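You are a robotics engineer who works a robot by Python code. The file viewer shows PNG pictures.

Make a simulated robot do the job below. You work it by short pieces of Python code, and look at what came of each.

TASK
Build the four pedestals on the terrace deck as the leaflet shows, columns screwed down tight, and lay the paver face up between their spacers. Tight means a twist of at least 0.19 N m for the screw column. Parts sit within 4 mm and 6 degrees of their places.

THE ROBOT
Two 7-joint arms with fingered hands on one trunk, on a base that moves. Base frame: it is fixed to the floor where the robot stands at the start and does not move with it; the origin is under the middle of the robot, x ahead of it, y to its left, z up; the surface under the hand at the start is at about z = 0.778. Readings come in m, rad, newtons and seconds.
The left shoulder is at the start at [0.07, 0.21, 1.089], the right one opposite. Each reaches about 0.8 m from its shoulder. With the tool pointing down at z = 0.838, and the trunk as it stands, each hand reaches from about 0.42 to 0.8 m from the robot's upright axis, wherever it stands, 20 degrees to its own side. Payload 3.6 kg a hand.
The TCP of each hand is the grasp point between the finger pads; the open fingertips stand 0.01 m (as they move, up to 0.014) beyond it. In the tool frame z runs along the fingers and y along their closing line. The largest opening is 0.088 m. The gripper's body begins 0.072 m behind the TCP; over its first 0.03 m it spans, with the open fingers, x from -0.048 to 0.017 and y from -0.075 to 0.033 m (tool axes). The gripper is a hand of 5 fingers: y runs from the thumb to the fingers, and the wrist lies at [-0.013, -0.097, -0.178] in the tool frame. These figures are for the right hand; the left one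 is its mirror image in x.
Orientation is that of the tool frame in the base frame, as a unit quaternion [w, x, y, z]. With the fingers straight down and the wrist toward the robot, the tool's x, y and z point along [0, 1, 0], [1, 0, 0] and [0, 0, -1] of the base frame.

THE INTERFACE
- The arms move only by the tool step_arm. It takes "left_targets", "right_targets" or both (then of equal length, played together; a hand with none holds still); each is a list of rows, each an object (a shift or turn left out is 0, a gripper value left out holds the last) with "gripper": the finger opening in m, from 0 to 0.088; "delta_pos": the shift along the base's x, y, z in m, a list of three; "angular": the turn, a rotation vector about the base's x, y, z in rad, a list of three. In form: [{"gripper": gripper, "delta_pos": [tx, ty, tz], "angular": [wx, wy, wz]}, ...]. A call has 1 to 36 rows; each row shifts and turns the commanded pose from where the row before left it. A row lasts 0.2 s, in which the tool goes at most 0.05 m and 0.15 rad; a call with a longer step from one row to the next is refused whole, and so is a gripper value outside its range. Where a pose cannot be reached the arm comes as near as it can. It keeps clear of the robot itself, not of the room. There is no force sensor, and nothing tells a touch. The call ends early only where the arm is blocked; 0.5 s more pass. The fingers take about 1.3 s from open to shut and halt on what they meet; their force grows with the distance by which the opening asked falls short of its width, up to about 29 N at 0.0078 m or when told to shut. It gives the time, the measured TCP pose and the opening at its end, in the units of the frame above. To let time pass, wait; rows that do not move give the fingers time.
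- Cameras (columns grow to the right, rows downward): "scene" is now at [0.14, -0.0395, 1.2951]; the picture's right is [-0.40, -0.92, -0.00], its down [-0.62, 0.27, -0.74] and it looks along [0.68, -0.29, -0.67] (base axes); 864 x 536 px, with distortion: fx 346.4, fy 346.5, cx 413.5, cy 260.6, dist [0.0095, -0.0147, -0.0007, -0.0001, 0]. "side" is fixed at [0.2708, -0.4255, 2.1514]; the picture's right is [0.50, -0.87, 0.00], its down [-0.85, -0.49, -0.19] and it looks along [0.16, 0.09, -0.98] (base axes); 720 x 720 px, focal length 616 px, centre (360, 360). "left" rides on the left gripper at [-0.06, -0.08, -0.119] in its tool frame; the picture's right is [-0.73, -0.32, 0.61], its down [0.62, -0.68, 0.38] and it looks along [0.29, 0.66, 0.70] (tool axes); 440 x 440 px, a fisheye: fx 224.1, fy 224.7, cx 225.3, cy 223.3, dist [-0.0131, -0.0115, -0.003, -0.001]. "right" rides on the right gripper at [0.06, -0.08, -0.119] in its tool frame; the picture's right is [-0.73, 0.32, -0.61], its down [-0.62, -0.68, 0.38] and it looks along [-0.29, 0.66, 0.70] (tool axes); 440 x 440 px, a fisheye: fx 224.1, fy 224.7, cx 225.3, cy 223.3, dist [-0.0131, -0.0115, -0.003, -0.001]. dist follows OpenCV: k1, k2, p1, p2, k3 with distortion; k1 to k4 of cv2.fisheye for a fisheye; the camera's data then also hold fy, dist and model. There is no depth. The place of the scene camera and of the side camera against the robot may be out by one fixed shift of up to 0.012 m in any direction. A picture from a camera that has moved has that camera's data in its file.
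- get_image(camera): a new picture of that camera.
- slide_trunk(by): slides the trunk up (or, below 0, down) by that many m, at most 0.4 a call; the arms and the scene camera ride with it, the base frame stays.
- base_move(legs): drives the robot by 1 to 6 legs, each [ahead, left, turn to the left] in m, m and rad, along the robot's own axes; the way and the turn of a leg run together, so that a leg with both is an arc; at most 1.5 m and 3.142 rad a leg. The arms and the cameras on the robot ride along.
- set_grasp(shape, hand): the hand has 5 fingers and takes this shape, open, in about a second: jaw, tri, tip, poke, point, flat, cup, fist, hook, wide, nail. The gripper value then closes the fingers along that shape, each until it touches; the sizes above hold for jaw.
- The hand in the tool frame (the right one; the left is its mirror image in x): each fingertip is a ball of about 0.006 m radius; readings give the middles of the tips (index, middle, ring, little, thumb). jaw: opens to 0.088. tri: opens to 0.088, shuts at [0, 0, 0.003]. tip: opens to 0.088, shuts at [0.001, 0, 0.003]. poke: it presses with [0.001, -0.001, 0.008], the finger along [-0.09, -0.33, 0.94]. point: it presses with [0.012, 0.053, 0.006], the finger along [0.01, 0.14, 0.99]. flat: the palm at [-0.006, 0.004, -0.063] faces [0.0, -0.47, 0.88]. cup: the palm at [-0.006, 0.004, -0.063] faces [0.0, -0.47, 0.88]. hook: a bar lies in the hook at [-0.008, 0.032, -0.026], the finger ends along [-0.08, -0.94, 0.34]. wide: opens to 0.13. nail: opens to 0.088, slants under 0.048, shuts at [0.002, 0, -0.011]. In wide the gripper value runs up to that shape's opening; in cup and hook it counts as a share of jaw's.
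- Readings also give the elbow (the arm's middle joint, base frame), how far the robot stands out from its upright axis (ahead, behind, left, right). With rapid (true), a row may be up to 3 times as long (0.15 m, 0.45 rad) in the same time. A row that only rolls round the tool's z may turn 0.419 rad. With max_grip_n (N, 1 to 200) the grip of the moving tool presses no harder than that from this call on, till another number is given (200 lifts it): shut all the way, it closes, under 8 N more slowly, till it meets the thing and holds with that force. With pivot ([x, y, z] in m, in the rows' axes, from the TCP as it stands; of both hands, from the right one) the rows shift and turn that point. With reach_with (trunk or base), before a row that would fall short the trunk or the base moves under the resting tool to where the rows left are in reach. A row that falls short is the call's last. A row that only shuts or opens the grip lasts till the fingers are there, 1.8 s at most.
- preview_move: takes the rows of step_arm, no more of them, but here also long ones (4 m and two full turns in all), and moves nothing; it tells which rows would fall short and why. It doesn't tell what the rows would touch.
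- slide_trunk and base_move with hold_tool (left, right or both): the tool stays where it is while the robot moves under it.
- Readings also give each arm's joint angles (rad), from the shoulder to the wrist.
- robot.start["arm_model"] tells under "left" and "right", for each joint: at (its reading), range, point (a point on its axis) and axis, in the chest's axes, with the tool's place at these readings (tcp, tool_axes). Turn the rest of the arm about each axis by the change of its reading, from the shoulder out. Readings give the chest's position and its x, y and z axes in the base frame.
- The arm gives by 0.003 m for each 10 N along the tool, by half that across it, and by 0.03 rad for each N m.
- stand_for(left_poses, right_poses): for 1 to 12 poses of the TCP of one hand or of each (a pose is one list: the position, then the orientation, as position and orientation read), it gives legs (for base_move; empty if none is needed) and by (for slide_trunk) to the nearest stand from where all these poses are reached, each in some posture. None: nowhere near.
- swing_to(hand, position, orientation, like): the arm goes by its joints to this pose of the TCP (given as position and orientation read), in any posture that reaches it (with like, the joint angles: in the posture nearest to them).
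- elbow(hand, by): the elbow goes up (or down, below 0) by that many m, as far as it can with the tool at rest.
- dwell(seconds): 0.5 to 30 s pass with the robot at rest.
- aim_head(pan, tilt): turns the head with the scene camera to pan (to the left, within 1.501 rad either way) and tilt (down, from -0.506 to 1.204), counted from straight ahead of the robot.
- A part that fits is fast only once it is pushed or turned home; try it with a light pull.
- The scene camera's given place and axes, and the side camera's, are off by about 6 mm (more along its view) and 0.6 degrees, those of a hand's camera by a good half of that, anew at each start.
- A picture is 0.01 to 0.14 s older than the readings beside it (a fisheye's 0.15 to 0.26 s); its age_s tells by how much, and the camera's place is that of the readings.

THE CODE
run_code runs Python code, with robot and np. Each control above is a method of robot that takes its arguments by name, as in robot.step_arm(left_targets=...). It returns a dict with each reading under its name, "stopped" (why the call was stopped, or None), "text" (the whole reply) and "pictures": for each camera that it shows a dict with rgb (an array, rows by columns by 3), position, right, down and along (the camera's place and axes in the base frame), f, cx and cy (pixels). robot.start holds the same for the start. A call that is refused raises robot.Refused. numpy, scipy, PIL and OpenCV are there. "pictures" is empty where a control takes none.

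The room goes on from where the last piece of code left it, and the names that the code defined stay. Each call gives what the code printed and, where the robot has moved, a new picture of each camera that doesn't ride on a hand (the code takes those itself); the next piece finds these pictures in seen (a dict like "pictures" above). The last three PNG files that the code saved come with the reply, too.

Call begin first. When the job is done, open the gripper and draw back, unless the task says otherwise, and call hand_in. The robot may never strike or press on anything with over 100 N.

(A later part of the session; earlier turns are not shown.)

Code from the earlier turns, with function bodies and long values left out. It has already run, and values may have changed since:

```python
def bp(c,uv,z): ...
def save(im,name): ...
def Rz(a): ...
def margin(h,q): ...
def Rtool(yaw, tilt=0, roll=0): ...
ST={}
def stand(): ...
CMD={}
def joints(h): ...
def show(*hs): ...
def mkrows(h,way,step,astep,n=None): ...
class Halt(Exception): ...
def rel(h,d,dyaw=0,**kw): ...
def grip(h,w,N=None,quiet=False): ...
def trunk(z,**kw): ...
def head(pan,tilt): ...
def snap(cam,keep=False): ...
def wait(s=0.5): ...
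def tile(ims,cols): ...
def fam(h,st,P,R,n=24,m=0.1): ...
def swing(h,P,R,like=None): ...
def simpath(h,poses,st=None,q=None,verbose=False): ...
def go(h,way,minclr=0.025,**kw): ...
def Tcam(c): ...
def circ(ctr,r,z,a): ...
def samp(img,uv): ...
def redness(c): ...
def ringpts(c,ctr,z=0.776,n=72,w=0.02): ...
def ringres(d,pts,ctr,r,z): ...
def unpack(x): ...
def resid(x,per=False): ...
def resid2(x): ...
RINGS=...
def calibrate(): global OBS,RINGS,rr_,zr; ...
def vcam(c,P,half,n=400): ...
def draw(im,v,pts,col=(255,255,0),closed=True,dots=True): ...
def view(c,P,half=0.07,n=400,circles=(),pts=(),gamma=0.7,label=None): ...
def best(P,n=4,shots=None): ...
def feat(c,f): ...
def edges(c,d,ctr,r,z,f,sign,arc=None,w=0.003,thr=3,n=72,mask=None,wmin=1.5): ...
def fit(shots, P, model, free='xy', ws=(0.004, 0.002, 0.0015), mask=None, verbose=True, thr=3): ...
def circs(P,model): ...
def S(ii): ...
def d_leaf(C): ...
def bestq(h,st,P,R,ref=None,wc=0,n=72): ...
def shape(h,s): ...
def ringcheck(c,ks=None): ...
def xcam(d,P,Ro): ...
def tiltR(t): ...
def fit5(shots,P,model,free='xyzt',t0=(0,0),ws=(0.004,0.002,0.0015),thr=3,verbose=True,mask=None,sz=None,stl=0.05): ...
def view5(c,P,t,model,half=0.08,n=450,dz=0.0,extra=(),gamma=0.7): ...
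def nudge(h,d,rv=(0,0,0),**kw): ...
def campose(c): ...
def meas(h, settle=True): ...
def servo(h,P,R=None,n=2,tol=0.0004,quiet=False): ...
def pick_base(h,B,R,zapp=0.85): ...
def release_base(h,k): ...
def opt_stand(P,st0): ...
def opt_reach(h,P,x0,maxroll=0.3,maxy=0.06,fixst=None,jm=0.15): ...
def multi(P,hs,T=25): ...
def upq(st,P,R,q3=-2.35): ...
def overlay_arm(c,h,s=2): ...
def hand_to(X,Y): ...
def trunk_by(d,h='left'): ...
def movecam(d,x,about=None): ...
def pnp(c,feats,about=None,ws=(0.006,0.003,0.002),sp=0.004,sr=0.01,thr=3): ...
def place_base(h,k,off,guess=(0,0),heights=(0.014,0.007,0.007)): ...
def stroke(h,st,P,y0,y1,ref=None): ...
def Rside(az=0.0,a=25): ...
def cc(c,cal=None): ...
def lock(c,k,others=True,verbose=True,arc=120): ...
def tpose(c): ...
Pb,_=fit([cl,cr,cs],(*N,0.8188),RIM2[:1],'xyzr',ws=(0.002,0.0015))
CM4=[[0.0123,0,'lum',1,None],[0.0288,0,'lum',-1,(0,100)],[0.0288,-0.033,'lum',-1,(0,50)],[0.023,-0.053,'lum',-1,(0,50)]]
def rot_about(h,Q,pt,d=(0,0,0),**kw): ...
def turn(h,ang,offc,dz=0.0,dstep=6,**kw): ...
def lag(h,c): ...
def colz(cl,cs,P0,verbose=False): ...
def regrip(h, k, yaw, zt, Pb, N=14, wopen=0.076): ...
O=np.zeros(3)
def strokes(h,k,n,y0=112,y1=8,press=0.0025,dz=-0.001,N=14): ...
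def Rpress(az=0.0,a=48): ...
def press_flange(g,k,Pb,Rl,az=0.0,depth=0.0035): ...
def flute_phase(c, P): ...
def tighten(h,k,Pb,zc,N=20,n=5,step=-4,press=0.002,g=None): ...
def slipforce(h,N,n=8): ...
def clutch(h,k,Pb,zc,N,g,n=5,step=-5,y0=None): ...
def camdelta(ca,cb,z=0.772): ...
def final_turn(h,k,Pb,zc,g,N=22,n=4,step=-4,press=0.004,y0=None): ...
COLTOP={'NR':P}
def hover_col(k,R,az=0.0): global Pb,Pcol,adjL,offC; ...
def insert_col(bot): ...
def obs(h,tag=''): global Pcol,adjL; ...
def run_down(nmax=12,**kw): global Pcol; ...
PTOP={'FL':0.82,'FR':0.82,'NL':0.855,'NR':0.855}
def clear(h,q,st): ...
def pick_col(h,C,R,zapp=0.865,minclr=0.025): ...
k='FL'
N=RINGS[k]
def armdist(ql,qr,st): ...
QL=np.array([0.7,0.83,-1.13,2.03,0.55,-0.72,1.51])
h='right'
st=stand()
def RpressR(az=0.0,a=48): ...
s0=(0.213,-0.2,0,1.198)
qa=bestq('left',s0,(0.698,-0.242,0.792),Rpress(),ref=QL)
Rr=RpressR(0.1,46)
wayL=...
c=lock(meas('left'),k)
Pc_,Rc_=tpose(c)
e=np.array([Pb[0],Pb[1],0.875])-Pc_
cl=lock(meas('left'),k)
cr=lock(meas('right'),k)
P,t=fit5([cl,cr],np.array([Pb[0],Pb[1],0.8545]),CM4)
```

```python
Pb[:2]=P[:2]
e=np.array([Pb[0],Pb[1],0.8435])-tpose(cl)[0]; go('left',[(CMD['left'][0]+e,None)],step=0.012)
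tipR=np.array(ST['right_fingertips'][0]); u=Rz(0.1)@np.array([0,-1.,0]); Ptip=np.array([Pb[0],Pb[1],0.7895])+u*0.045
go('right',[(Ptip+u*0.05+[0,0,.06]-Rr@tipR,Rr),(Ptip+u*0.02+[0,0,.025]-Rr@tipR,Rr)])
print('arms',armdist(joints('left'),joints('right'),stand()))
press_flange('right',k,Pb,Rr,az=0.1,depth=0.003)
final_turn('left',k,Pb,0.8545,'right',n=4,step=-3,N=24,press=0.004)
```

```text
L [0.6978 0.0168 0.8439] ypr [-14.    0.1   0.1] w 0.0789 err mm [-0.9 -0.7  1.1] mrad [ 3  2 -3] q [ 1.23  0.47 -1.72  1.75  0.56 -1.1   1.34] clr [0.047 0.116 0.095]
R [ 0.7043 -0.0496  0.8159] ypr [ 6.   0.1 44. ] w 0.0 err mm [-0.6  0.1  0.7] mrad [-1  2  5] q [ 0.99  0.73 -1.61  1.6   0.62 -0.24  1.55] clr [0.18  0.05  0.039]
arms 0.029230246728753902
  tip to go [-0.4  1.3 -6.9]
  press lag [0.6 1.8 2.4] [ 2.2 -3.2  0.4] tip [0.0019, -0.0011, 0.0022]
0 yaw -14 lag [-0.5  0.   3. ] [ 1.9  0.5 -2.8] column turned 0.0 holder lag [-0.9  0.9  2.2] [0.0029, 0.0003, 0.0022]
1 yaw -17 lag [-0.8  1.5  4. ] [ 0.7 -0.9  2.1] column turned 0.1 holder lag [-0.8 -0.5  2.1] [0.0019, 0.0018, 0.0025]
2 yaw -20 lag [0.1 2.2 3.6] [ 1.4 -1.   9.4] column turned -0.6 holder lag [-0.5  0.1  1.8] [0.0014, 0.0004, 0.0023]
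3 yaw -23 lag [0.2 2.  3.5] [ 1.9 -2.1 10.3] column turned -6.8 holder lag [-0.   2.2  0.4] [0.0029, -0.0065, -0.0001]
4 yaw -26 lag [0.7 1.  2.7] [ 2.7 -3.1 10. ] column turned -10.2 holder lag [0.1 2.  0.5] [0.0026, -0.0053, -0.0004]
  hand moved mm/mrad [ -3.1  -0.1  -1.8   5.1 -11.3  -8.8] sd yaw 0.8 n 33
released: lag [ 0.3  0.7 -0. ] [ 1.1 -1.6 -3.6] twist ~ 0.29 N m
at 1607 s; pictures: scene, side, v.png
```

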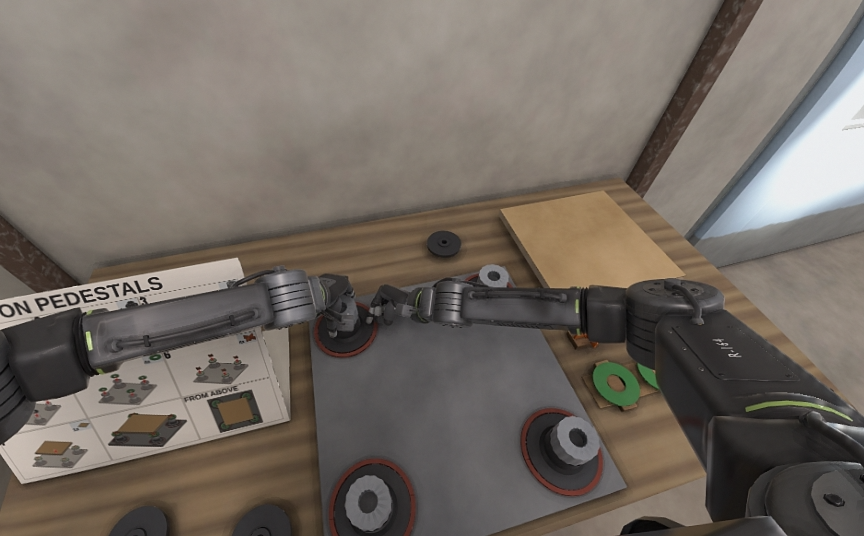

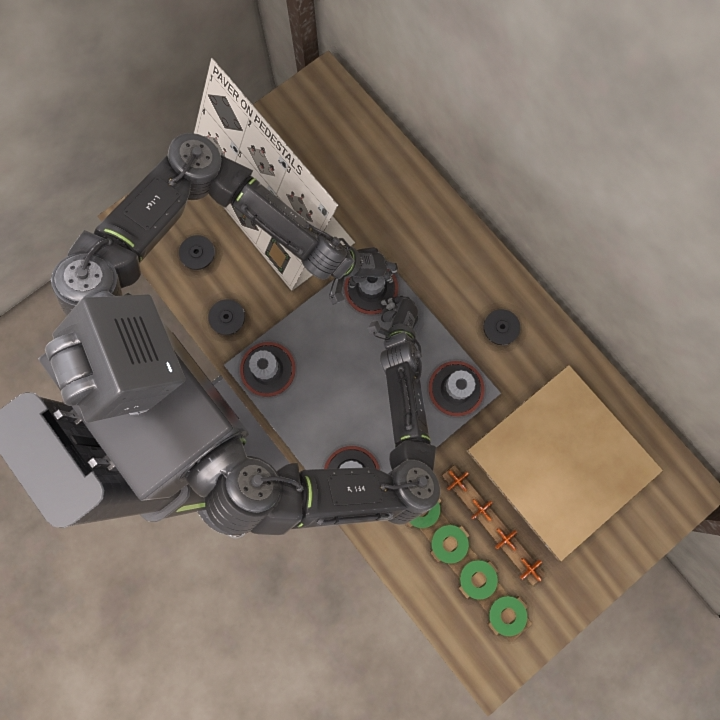

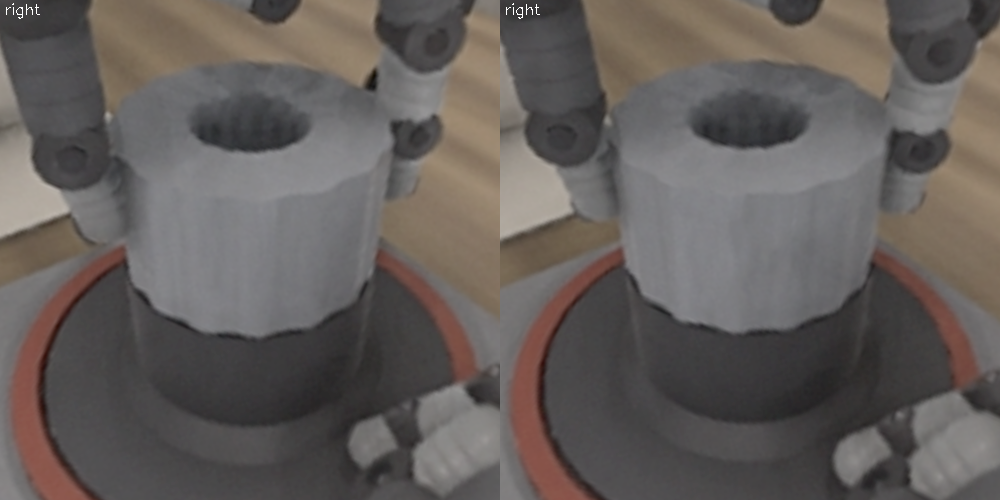

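```python
rel('right',(0,-.004,.012),quiet=True)
go('right',[(np.array([N[0],N[1]-0.13,0.90]),Rr)])
turn('left',10,O); rel('left',(0,0,0.06),step=0.015)
cl=lock(meas('left'),k); cr=lock(meas('right'),k); P,t=fit5([cl,cr],np.array([Pb[0],Pb[1],0.8545]),CM4)
COLTOP['FL']=P; PTOP['FL']=0.855; print(COLTOP)
st=stand()
go('left',[((0.62,0.03,0.97),Rtool(np.radians(-14)))])
go('right',[((0.68,-0.2,0.98),Rtool(0.15))])
head(0.5,1.1); cs=snap('scene'); save(cs['rgb'],'s.png')
```

```text
R [ 0.6992 -0.1114  0.898 ] ypr [ 5.8  0.  44. ] w 0.0 err mm [ 0.9 -0.4 -2. ] mrad [0 0 1] q [ 1.34  0.97 -1.86  1.83  0.91 -0.2   1.45] clr [0.243 0.094 0.122]
L [0.6998 0.0199 0.8988] ypr [-16.   0.   0.] w 0.0759 err mm [ 1.   1.9 -0.1] mrad [ 2  0 -1] q [ 1.34  0.5  -1.68  1.83  0.69 -1.15  1.27] clr [0.055 0.17  0.149]
  lock left [-0.3  0.2  0.3 -1.4  0.7  0.6] [44, 24, 27]
  lock right [-0.6 -0.4 -0.8 -0.3  0.9  1. ] [48, 24, 21]
  P [0.6993 0.0192 0.8539] tilt deg [-0.   0.3] n 267 inl 237 med 0.19
{'NR': array([ 0.3926, -0.2869,  0.8544]), 'NL': array([0.3921, 0.018 , 0.8549]), 'FR': array([ 0.6979, -0.2864,  0.8543]), 'FL': array([0.6993, 0.0192, 0.8539])}
L [0.6203 0.03   0.9713] ypr [-14.    0.1  -0.2] w 0.0759 err mm [0.3 0.  1.3] mrad [-3  3 -1] q [ 1.68  0.56 -1.86  2.22  0.83 -1.28  1.59] clr [0.075 0.224 0.221]
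R [ 0.6802 -0.2002  0.9809] ypr [8.5 0.4 0.3] w 0.0 err mm [ 0.2 -0.2  0.9] mrad [ 4  7 -1] q [ 1.83  1.03 -2.02  2.13  0.96 -0.99  1.19] clr [0.289 0.223 0.231]
at 1617 s; pictures: scene, side, s.png
```

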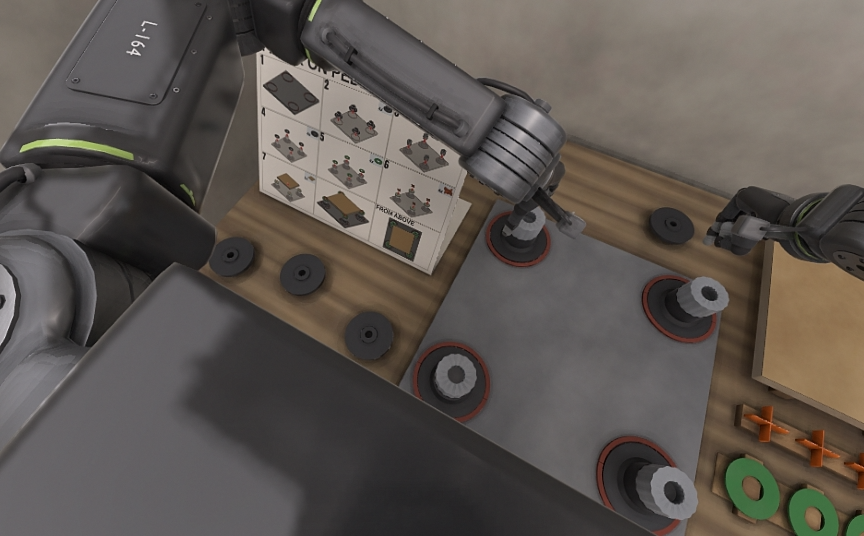

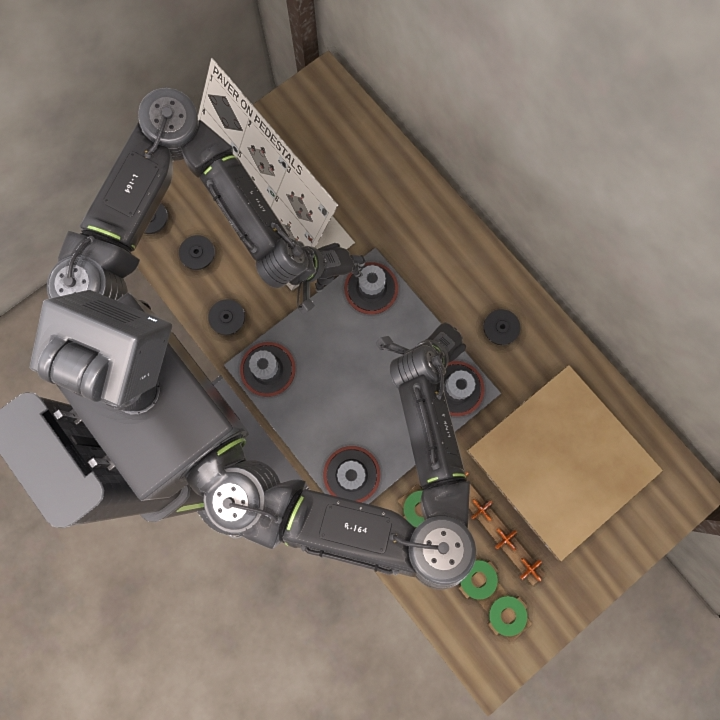

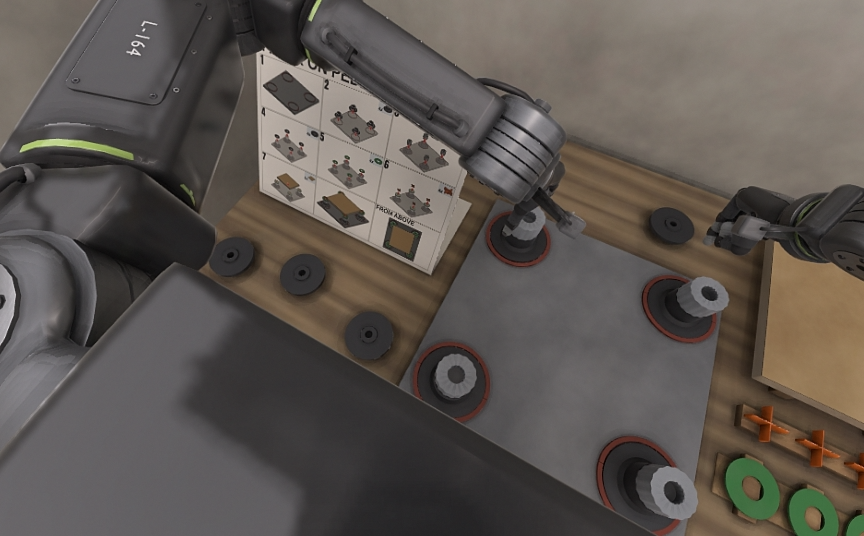

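```python
HM=[[0.042,0,'R',1,(80,180)],[0.006,0.003,'lum',1,None],[0.042,-0.007,'R',1,(0,60)]]
cs=lock(cs,'NL'); HEADS={}
for nm,uv in (('H1',(368,334)),('H2',(301,273)),('H3',(230,255))):
    P0=bp(cc(cs),np.array([uv],float),0.7843)[0]; P0[2]=0.7813
    HEADS[nm],_=fit([cs],P0,HM,'xy',ws=(0.006,0.003,0.002))
HEADS['H4']=np.array([0.8737,-0.2432,0.7813]); print(HEADS)
head(-0.15,0.85)
shape('right','wide'); grip('right',0.105,10); print(ST['right_fingertips'])
for w in (0.095,0.084): grip('right',w,10,quiet=True); print(w,ST['right_fingertips'],ST['right_grip_width'])
grip('right',0.105,10)
H=HEADS['H4']; R=Rtool(0.3)
go('right',[((0.80,-0.25,0.96),R),((H[0]-0.01,H[1],0.86),R)])
c=lock(meas('right'),'FR'); P,_=fit([c],H,HM,'xy'); 
save(tile([view(c,P,0.07,600,circs(P,HM)),view(c,P,0.07,600)],2),'v.png')
```

```text
lock scene [ 0.   0.1  0.1 -0.  -0.1  0. ] [33, 11, 36, 36, 25]
  P [0.3938 0.1771 0.7813] n 127 inl 113 med px 0.2 
  P [0.4336 0.3481 0.7813] n 135 inl 134 med px 0.11 
  P [0.3991 0.4915 0.7813] n 124 inl 120 med px 0.13 
{'H1': array([0.3938, 0.1771, 0.7813]), 'H2': array([0.4336, 0.3481, 0.7813]), 'H3': array([0.3991, 0.4915, 0.7813]), 'H4': array([ 0.8737, -0.2432,  0.7813])}
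right wide [[0.005, 0.0691, -0.011], [-0.0089, 0.0657, -0.0078], [-0.0245, 0.064, -0.0095], [-0.0403, 0.0574, -0.0239], [-0.0013, -0.0676, -0.009]] 0.1246
R [ 0.68   -0.2002  0.9808] ypr [8.5 0.3 0.1] w 0.1064 err mm [ 0.  -0.2  0.8] mrad [ 0  4 -1] q [ 1.83  1.03 -2.02  2.13  0.96 -0.99  1.19] clr [0.289 0.223 0.231]
[[0.0042, 0.058, -0.0036], [-0.0095, 0.058, -0.0017], [-0.0235, 0.0594, -0.0053], [-0.0369, 0.0563, -0.0219], [-0.0002, -0.058, -0.0037]]
0.095 [[0.0048, 0.054, -0.0005], [-0.0091, 0.0541, 0.0017], [-0.0233, 0.0532, -0.002], [-0.0361, 0.0505, -0.0184], [0.0009, -0.0542, -0.0013]] 0.0935
0.084 [[0.0046, 0.0476, 0.0031], [-0.0088, 0.0475, 0.0028], [-0.0234, 0.0477, 0.0005], [-0.0351, 0.0468, -0.0161], [0.0007, -0.0492, 0.0024]] 0.0836
R [ 0.68   -0.2002  0.9808] ypr [8.5 0.3 0.1] w 0.1015 err mm [ 0.  -0.2  0.8] mrad [ 0  4 -1] q [ 1.83  1.03 -2.02  2.13  0.96 -0.99  1.19] clr [0.289 0.223 0.231]
R [ 0.8617 -0.2425  0.8605] ypr [17.2  0.5 -0. ] w 0.1015 err mm [-2.   0.7  0.5] mrad [-3  8  1] q [ 1.45  0.58 -1.95  0.99  1.62 -0.51  0.17] clr [0.317 0.108 0.112]
  lock right [ 1.6  0.6 -0.1  0.2 -0.2  0. ] [28, 18]
  P [ 0.8746 -0.2433  0.7813] n 135 inl 128 med px 0.21
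at 1629 s; pictures: scene, side, v.png
```

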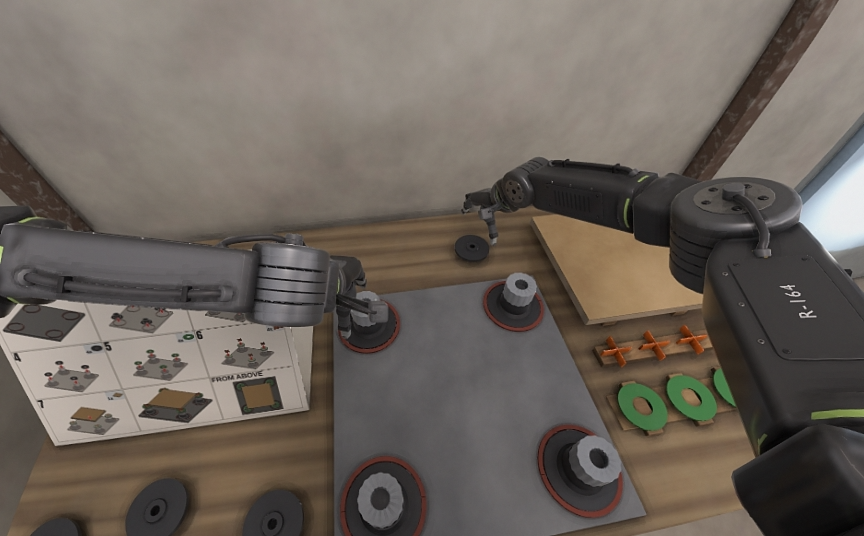

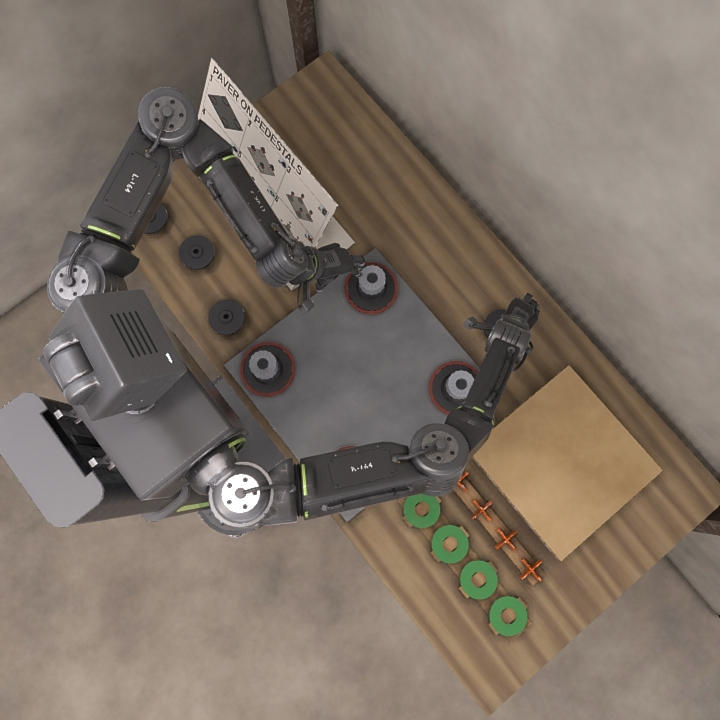

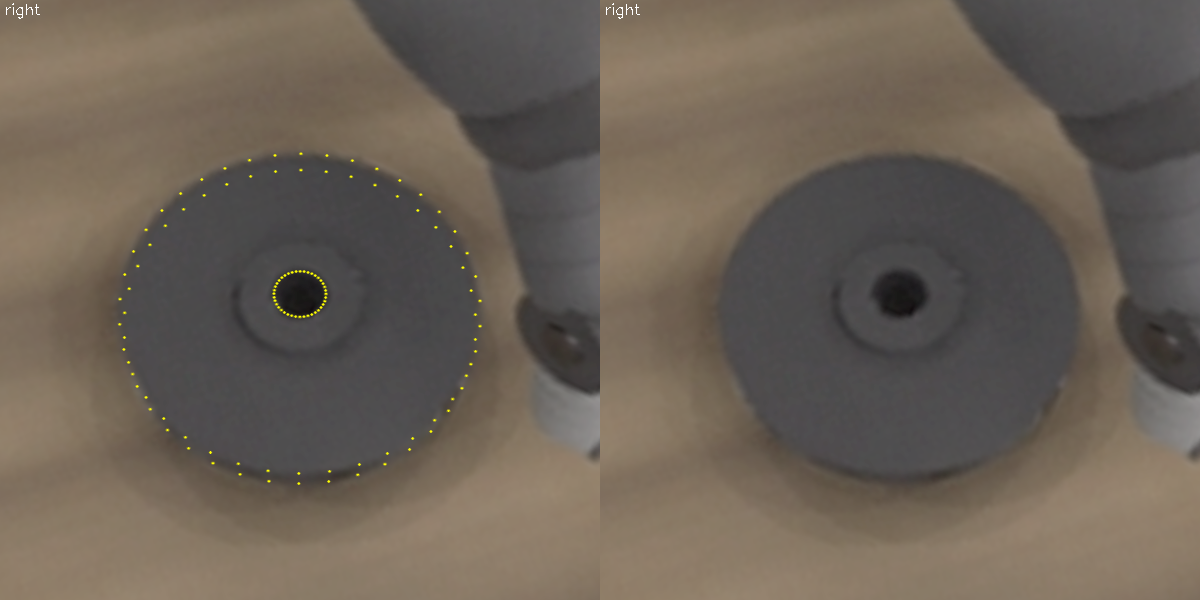

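```python
def pick_head(h,H,R,ring=None,N=10,minclr=0.02):
    sx=0.004 if h=='right' else -0.004
    off=R@np.array([sx,0,0])
    go(h,[((H[0]+off[0],H[1]+off[1],0.835),R)],step=0.02,quiet=True,minclr=minclr); c=meas(h)
    P,_=fit([c],H,HM,'xy',ws=(0.005,0.002,0.0015))
    go(h,[((P[0]+off[0],P[1]+off[1],0.80),R)],step=0.012,quiet=True,minclr=minclr); c=meas(h)
    # height of the head as this camera sees it, from the known radius
    Q,_=fit([c],P,HM,'xyz',ws=(0.003,0.0015)); P,_=fit([c],P,HM,'xy',ws=(0.003,0.0015))
    go(h,[((P[0]+off[0],P[1]+off[1],0.780),R)],step=0.007,quiet=True,minclr=minclr); c0=meas(h)
    P,_=fit([c0],P,HM,'xy',ws=(0.002,0.0015)); e=P+off-campose(c0)[0]; print('  head - tcp',np.round(e*1000,1))
    if np.hypot(*e[:2])>0.0008: rel(h,(e[0],e[1],0),quiet=True); wait()
    return P,c0
h='right'
Ph,c0=pick_head(h,H,R)
save(tile([view(c0,Ph,0.075,700,circs(Ph,HM))],1),'v.png'); show(h); print(ST['right_fingertips'])
```

```text
P [ 0.8736 -0.2427  0.7813] n 128 inl 120 med px 0.25 
  P [ 0.8741 -0.2443  0.7824] n 113 inl 106 med px 0.25 
  P [ 0.8749 -0.2444  0.7813] n 113 inl 101 med px 0.36 
  P [ 0.8745 -0.2443  0.7813] n 111 inl 93 med px 0.38 
  head - tcp [ 0.3 -0.5  1.4]
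R [ 0.8737 -0.2391  0.7804] ypr [17.2  0.1 -0.2] w 0.1015 err mm [0.3 0.9 0.4] mrad [-3  0  1] q [ 1.2   0.39 -1.75  0.57  1.78 -0.47 -0.21] clr [0.312 0.05  0.031]
[[0.0052, 0.0555, 0.0001], [-0.0093, 0.0581, -0.0016], [-0.0233, 0.059, -0.0047], [-0.0361, 0.0567, -0.0213], [0.0003, -0.0581, -0.0034]]
at 1634 s; pictures: scene, side, v.png
```

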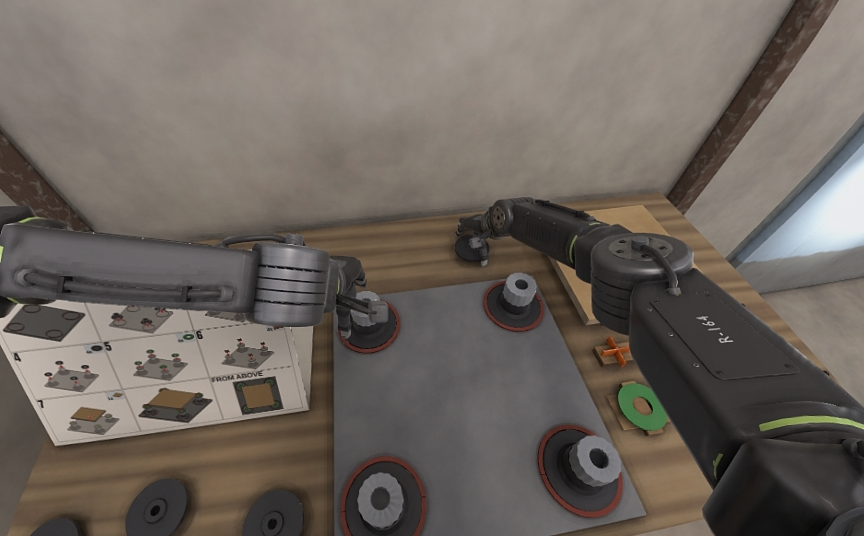

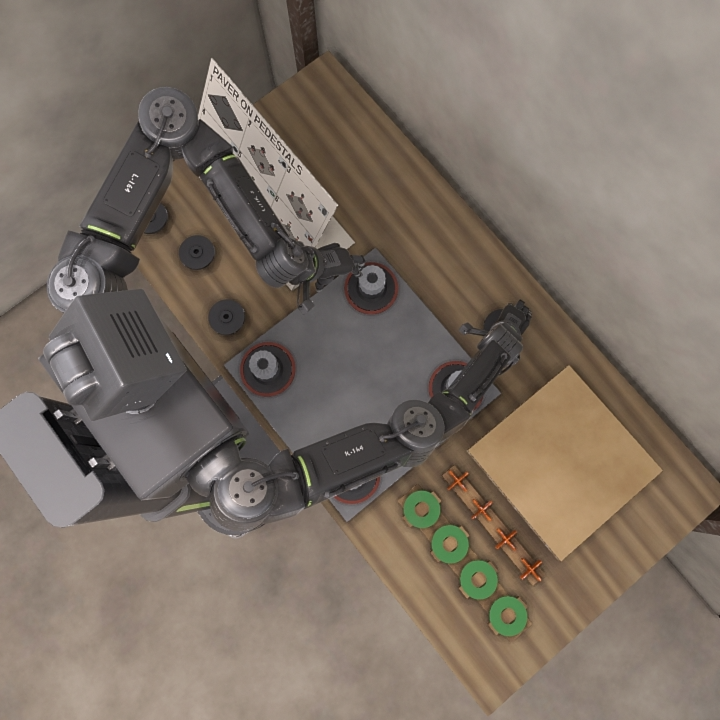

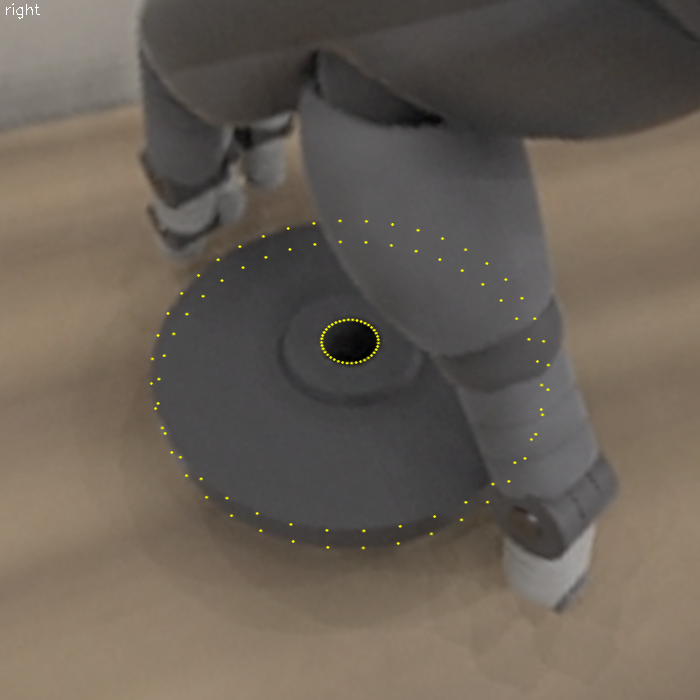

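```python
grip(h,0.0,6); wait(); print(ST['right_fingertips']); c1=snap(h)
grip(h,0.0,12); wait(); print(ST['right_fingertips']); c2=snap(h)
rel(h,(0,0,0.016),step=0.008,quiet=True); rel(h,(-0.01,0,0.04),step=0.015); c3=meas(h); Pc,Rc=campose(c3)
P3,t3=fit5([c3],Pc+Rc@np.array([-0.004,0,-0.001]),HM); print(Rc.T@(P3-Pc))
save(tile([view(c1,Ph,0.075,500,circs(Ph,HM)),view(c2,Ph,0.075,500,circs(Ph,HM)),view5(c3,P3,t3,HM,half=0.075,n=500)],3),'v.png')
```

```text
R [ 0.8738 -0.239   0.7804] ypr [17.2  0.1 -0.2] w 0.0812 err mm [0.4 1.  0.4] mrad [-3  0  1] q [ 1.2   0.39 -1.75  0.57  1.78 -0.47 -0.21] clr [0.312 0.05  0.031]
[[0.0046, 0.0408, 0.0043], [-0.0093, 0.0406, 0.0023], [-0.0234, 0.0379, -0.0003], [-0.0351, 0.0369, -0.0102], [-0.0003, -0.0504, 0.0009]]
R [ 0.8722 -0.2385  0.7799] ypr [17.2  0.1 -0.2] w 0.0768 err mm [-1.2  1.5 -0.1] mrad [-3  0  1] q [ 1.2   0.39 -1.75  0.57  1.78 -0.47 -0.2 ] clr [0.312 0.05  0.032]
[[0.0046, 0.0408, 0.0043], [-0.0093, 0.0406, 0.0023], [-0.0234, 0.0379, -0.0003], [-0.035, 0.0353, -0.0106], [-0.0005, -0.0491, 0.0019]]
R [ 0.8634 -0.2389  0.8353] ypr [17.1  0.1 -0.2] w 0.0741 err mm [ 0.1  1.1 -0.7] mrad [-3  0  0] q [ 1.39  0.55 -1.93  0.93  1.62 -0.47  0.15] clr [0.313 0.088 0.087]
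  P [ 0.8609 -0.2455  0.8375] tilt deg [ 0.3 -1.8] n 120 inl 96 med 0.31
[-0.005  -0.0042 -0.0007]
at 1640 s; pictures: scene, side, v.png
```

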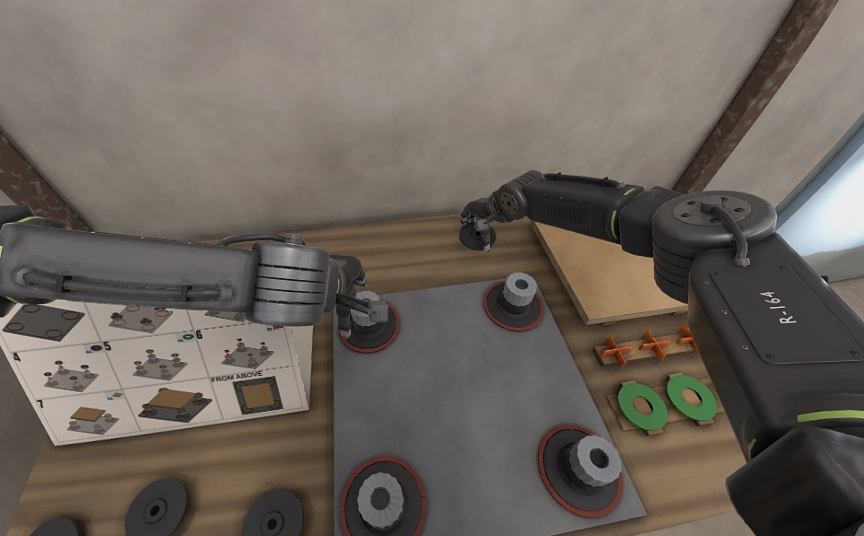

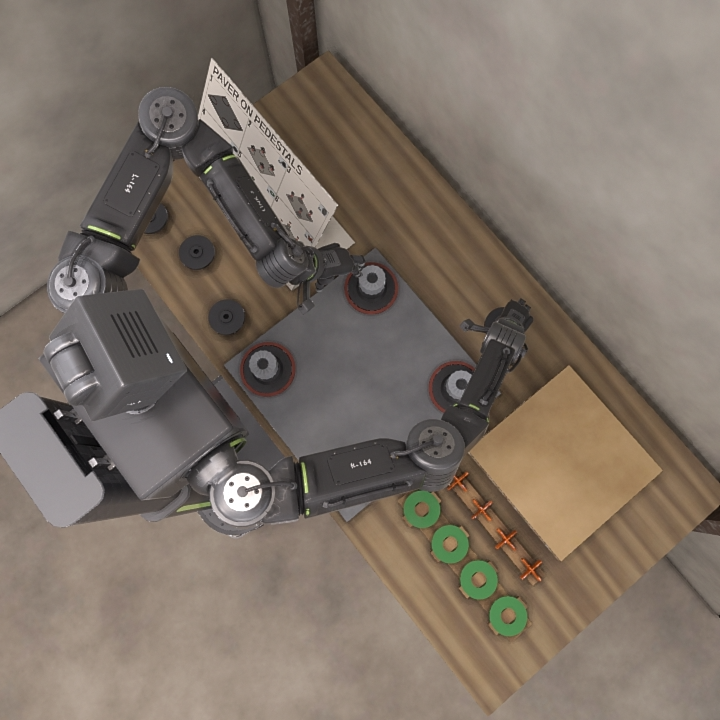

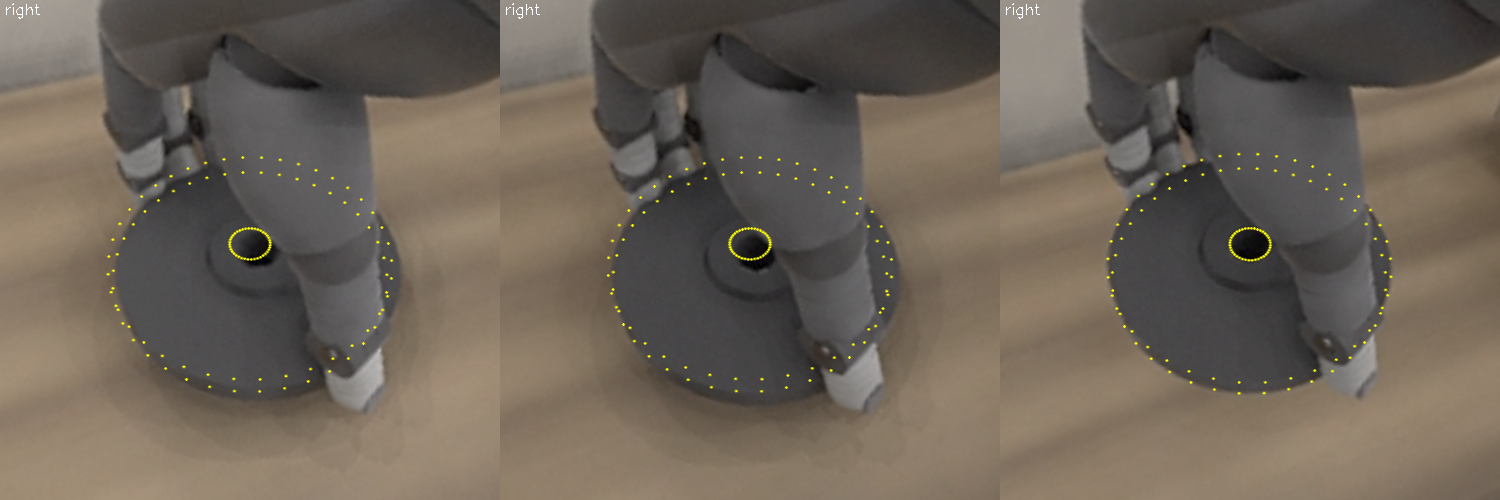

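```python
offH=Rc.T@(P3-Pc); k='FR'; N=RINGS[k]
go(h,[((0.85,-0.25,0.93),R),((N[0],N[1]+0.004,0.92),R)])
shape('left','poke')
wayL=[((0.62,-0.06,0.97),Rside(0,55)),((0.63,-0.14,0.885),Rside(0.1,30))]
s=simpath('left',mkrows('left',wayL,.03,.1)[1]); print(s,armdist(s[2],bestq('right',stand(),(*N,0.86),R),stand()))
go('left',wayL)
cr=lock(meas(h),k); cl=lock(meas('left'),k); cs=lock(snap('scene'),k)
save(tile([view(c_,np.array([*N,0.88]),0.09,500) for c_ in (cl,cr,cs)],3),'v.png')
```

```text
R [ 0.697  -0.2822  0.9182] ypr [17.2  0.1  0.4] w 0.0797 err mm [-1.5 -0.5 -1.8] mrad [6 4 1] q [ 1.68  1.18 -2.05  1.92  1.04 -0.65  0.72] clr [0.367 0.155 0.169]
left poke [[-0.0014, 0.004, 0.004], [0.0068, -0.0031, -0.0341], [0.0207, -0.0064, -0.0423], [0.0332, -0.0066, -0.0479], [-0.0103, 0.0002, -0.0318]] 0.0004
(array([0.0811, 0.0725, 0.0905]), np.float64(0.18560305340159555), array([ 0.8263,  0.3781, -1.5462,  1.8219, -0.1988, -0.7628,  2.4508])) 0.11656162097067985
L [ 0.6301 -0.1412  0.8853] ypr [  5.7  -0.1 -60.2] w 0.0004 err mm [ 0.1 -1.2  0.3] mrad [-4 -2 -1] q [ 0.9   0.38 -1.64  1.83 -0.22 -0.78  2.56] clr [0.1   0.072 0.091]
  lock right [0.5 0.7 0.1 1.6 0.5 0.8] [43, 24, 21]
  lock left [-0.3  0.3 -0.9  0.3  0.5 -0. ] [48, 24]
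  lock scene [ 0.1 -0.2 -0.  -0.   0.  -0. ] [48, 24, 10, 13, 36]
at 1649 s; pictures: scene, side, v.png
```

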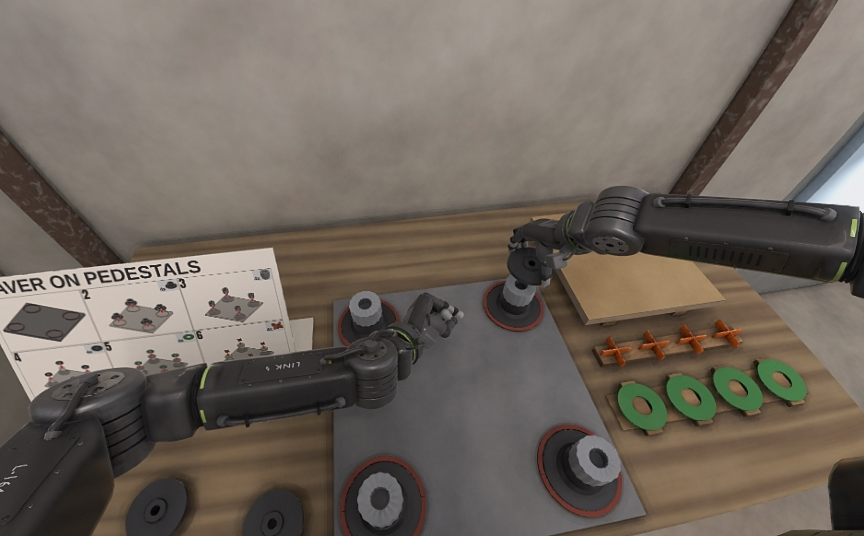

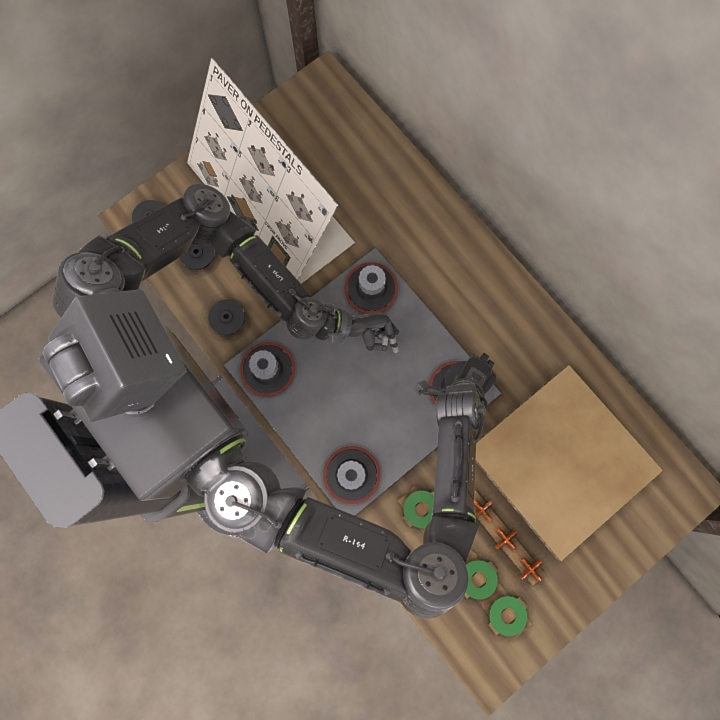

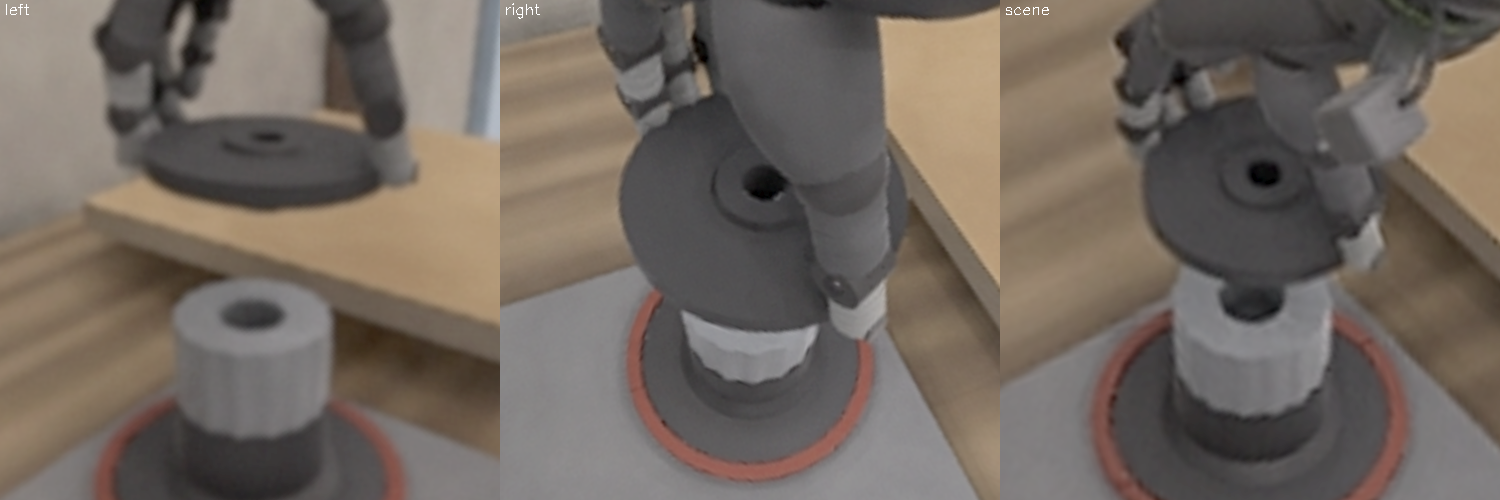

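```python
Pc,Rc=tpose(cr)
HM2=[[0.042,0,'R',1,(85,180)],[0.006,0.003,'lum',1,None],[0.042,-0.007,'R',1,(0,70)]]
P,t=fit5([cl,cr,cs],Pc+Rc@offH,HM2,ws=(0.003,0.0015,0.001))
_,M=fit([cl,cr,cs],P,HM2,'xyzrh',ws=(0.0015,0.001))
Pt,_=fit5([cl,cr,cs],COLTOP[k],CM4[:3],'xyz',ws=(0.002,0.0015,0.001))
for c_ in (cl,cr,cs): fit5([c_],P,HM2,'xyt',t0=t,ws=(0.0015,0.001))
save(tile([view5(c_,P,t,HM2+[[0.012,-0.02]],n=500,half=0.07,dz=-0.03,extra=[(*Pt,0.0123),(*Pt,0.0288)]) for c_ in (cl,cr,cs)],3),'v.png')
```

```text
P [ 0.6942 -0.2885  0.9189] tilt deg [ 1.2 -1.6] n 364 inl 298 med 0.16
  P [ 0.6944 -0.2887  0.9187] n 364 inl 312 med px 0.22 [(np.float64(0.0421), 0), (np.float64(0.0062), np.float64(0.0032)), (np.float64(0.0423), np.float64(-0.0073))]
  P [ 0.6978 -0.2862  0.8536] tilt deg [0. 0.] n 281 inl 247 med 0.17
  P [ 0.6936 -0.2886  0.9189] tilt deg [ 1.1 -1.2] n 131 inl 124 med 0.09
  P [ 0.6948 -0.2885  0.9189] tilt deg [-0.8 -2.8] n 111 inl 90 med 0.29
  P [ 0.6939 -0.2884  0.9189] tilt deg [ 1.  -0.9] n 117 inl 116 med 0.08
at 1649 s; pictures: v.png
```

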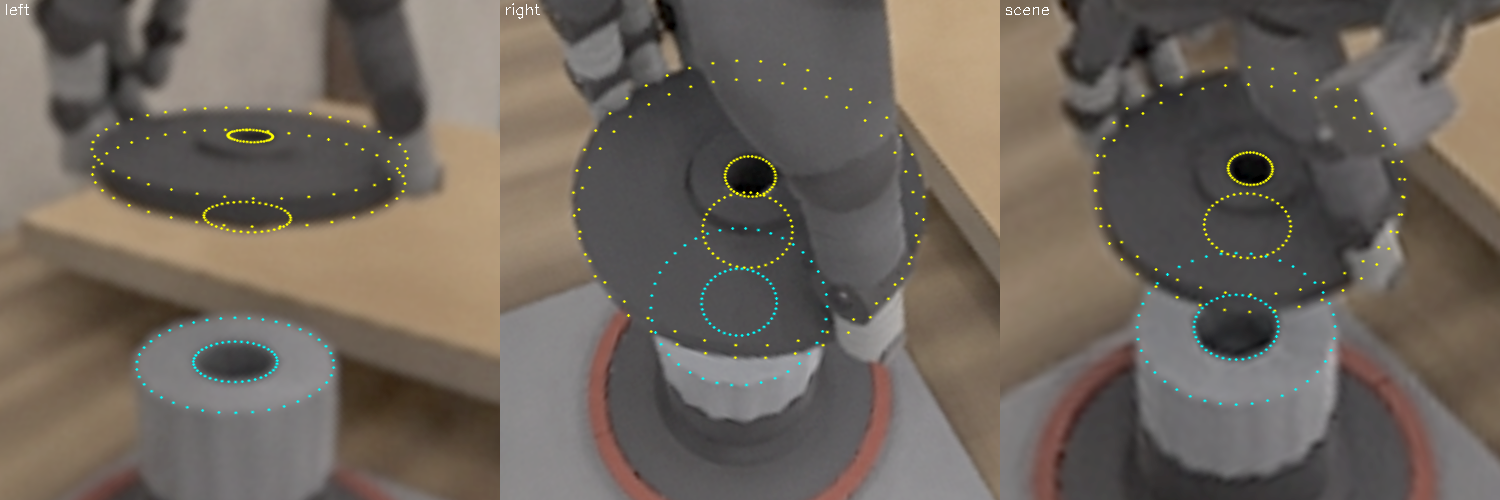

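```python
def shots3(h,k,settle=True,free=True):
    g='left' if h=='right' else 'right'
    ch=lock(meas(h) if free else (wait() or snap(h)),k,verbose=False); cg=lock(snap(g),k,verbose=False); cs=lock(snap('scene'),k,verbose=False)
    return [ch,cg,cs]
def align(h,k,model,off,Pt,zb,dzb,n=2,tilt=True,tol=0.0004,first=None,ws=(0.002,0.0015,0.001)):
    # bring the point dzb under the part's reference to (Pt.xy, zb); returns the offset in the tool, P, t, shots
    for i in range(n+1):
        C=shots3(h,k); Pc,Rc=tpose(C[0]); P,t=fit5(C,Pc+Rc@off,model,ws=ws,verbose=False); off=Rc.T@(P-Pc)
        bot=P+tiltR(t)@[0,0,dzb]; e=np.array([Pt[0],Pt[1],zb])-bot
        print('  part',np.round(P,4),'tilt',np.round(np.degrees(t),1),'to go',np.round(e*1000,1),'off',np.round(off*1000,1))
        if i==n or (np.hypot(*e[:2])<tol and abs(e[2])<0.0012 and (not tilt or np.hypot(*t)<0.012)): break
        rot_about(h,tiltR(t).T if tilt and np.hypot(*t)>0.006 else np.eye(3),bot+CMD[h][0]-Pc,e,step=0.008,quiet=True)
    return off,P,t,C
offH=Rc.T@(P-Pc); Pt=np.array([0.6978,-0.2862,0.854])
offH,P,t,C=align(h,k,HM2,offH,Pt,Pt[2]+0.004,-0.020,n=3)
save(tile([view5(c_,P,t,HM2+[[0.012,-0.02]],n=500,half=0.07,dz=-0.03,extra=[(*Pt,0.0123),(*Pt,0.0288)]) for c_ in C],3),'v.png')
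```

```text
part [ 0.6942 -0.2886  0.9188] tilt [ 1.2 -1.6] to go [  3.    2.  -40.8] off [-5.5 -4.2  0.8]
  part [ 0.6987 -0.2854  0.8785] tilt [0.1 0.2] to go [-0.8 -0.9 -0.5] off [-5.4 -4.2  0.5]
  part [ 0.697  -0.2859  0.8776] tilt [0.9 0.8] to go [ 1.  -0.6  0.4] off [-5.5 -4.9  0.8]
  part [ 0.6971 -0.2871  0.8772] tilt [-0.3 -0.8] to go [0.4 1.  0.8] off [-5.6 -5.   1.3]
at 1654 s; pictures: scene, side, v.png
```

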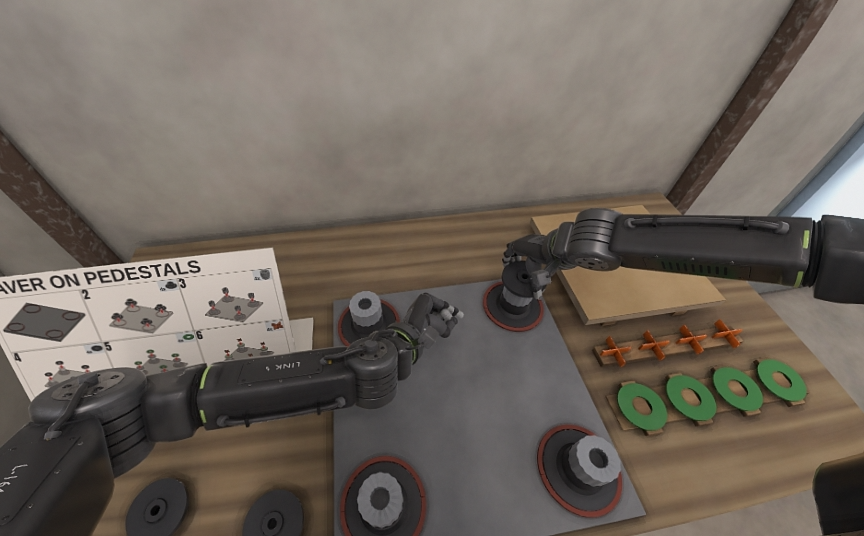

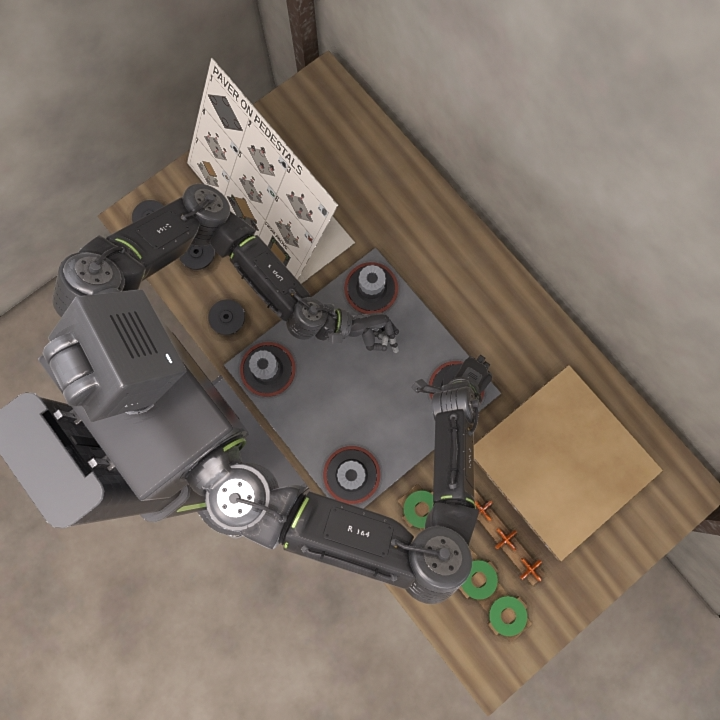

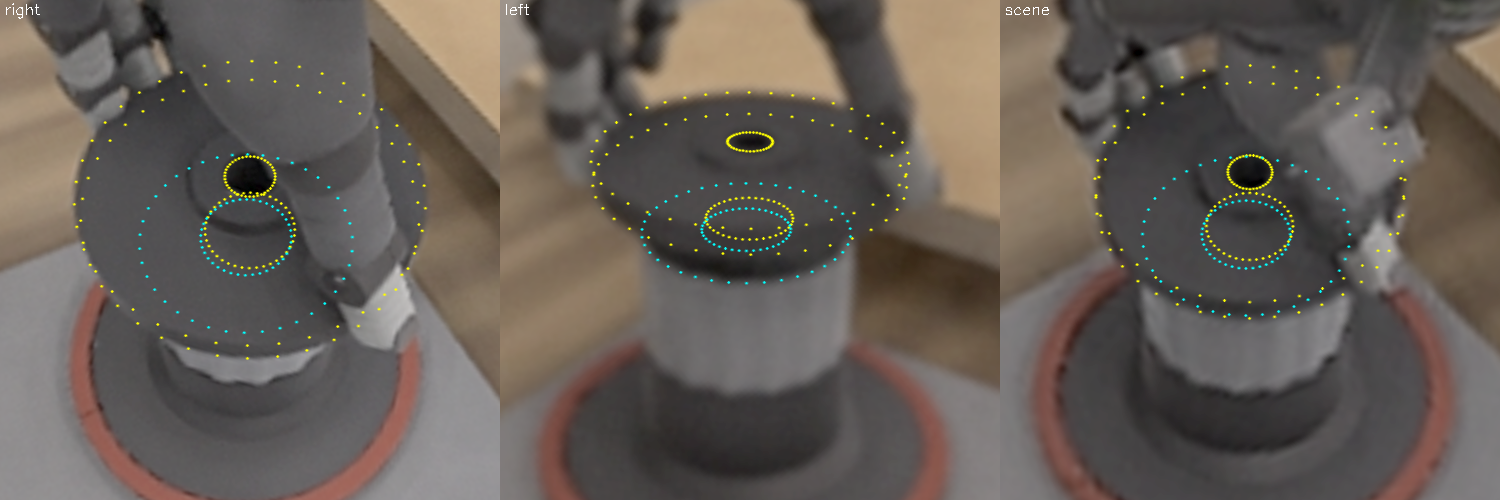

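```python
def look(h,k,model,off,ws=(0.003,0.0015,0.001),P0=None):
    C=shots3(h,k,free=False); Pc,Rc=tpose(C[0]); P,t=fit5(C,Pc+Rc@off if P0 is None else P0,model,ws=ws,verbose=False)
    print('  part',np.round(P,4),'tilt',np.round(np.degrees(t),1),'off',np.round(Rc.T@(P-Pc)*1000,1),'lag',*lag(h,C[0]))
    return P,t,C
rel(h,(0.0003,0.0006,-0.003),step=0.002,quiet=True)
rel(h,(0,0,-0.004),step=0.001,quiet=True); P,t,C=look(h,k,HM2,offH)
if P[2]<0.872:
    rel(h,(0,0,-0.005),step=0.0015,quiet=True); P,t,C=look(h,k,HM2,offH)
save(tile([view5(c_,P,t,HM2,n=500,half=0.07,dz=-0.03) for c_ in C],3),'v.png')
```

```text
part [ 0.6975 -0.2862  0.8705] tilt [-0.3 -1.2] off [-5.7 -4.8  1.7] lag [-1.1  1.   0.8] [-1.4 -1.7  1. ]
  part [ 0.6981 -0.2857  0.8658] tilt [-0.4 -1.3] off [-5.4 -5.   1.7] lag [0.6 1.5 1. ] [-0.3 -0.8 -0.5]
at 1658 s; pictures: scene, side, v.png
```

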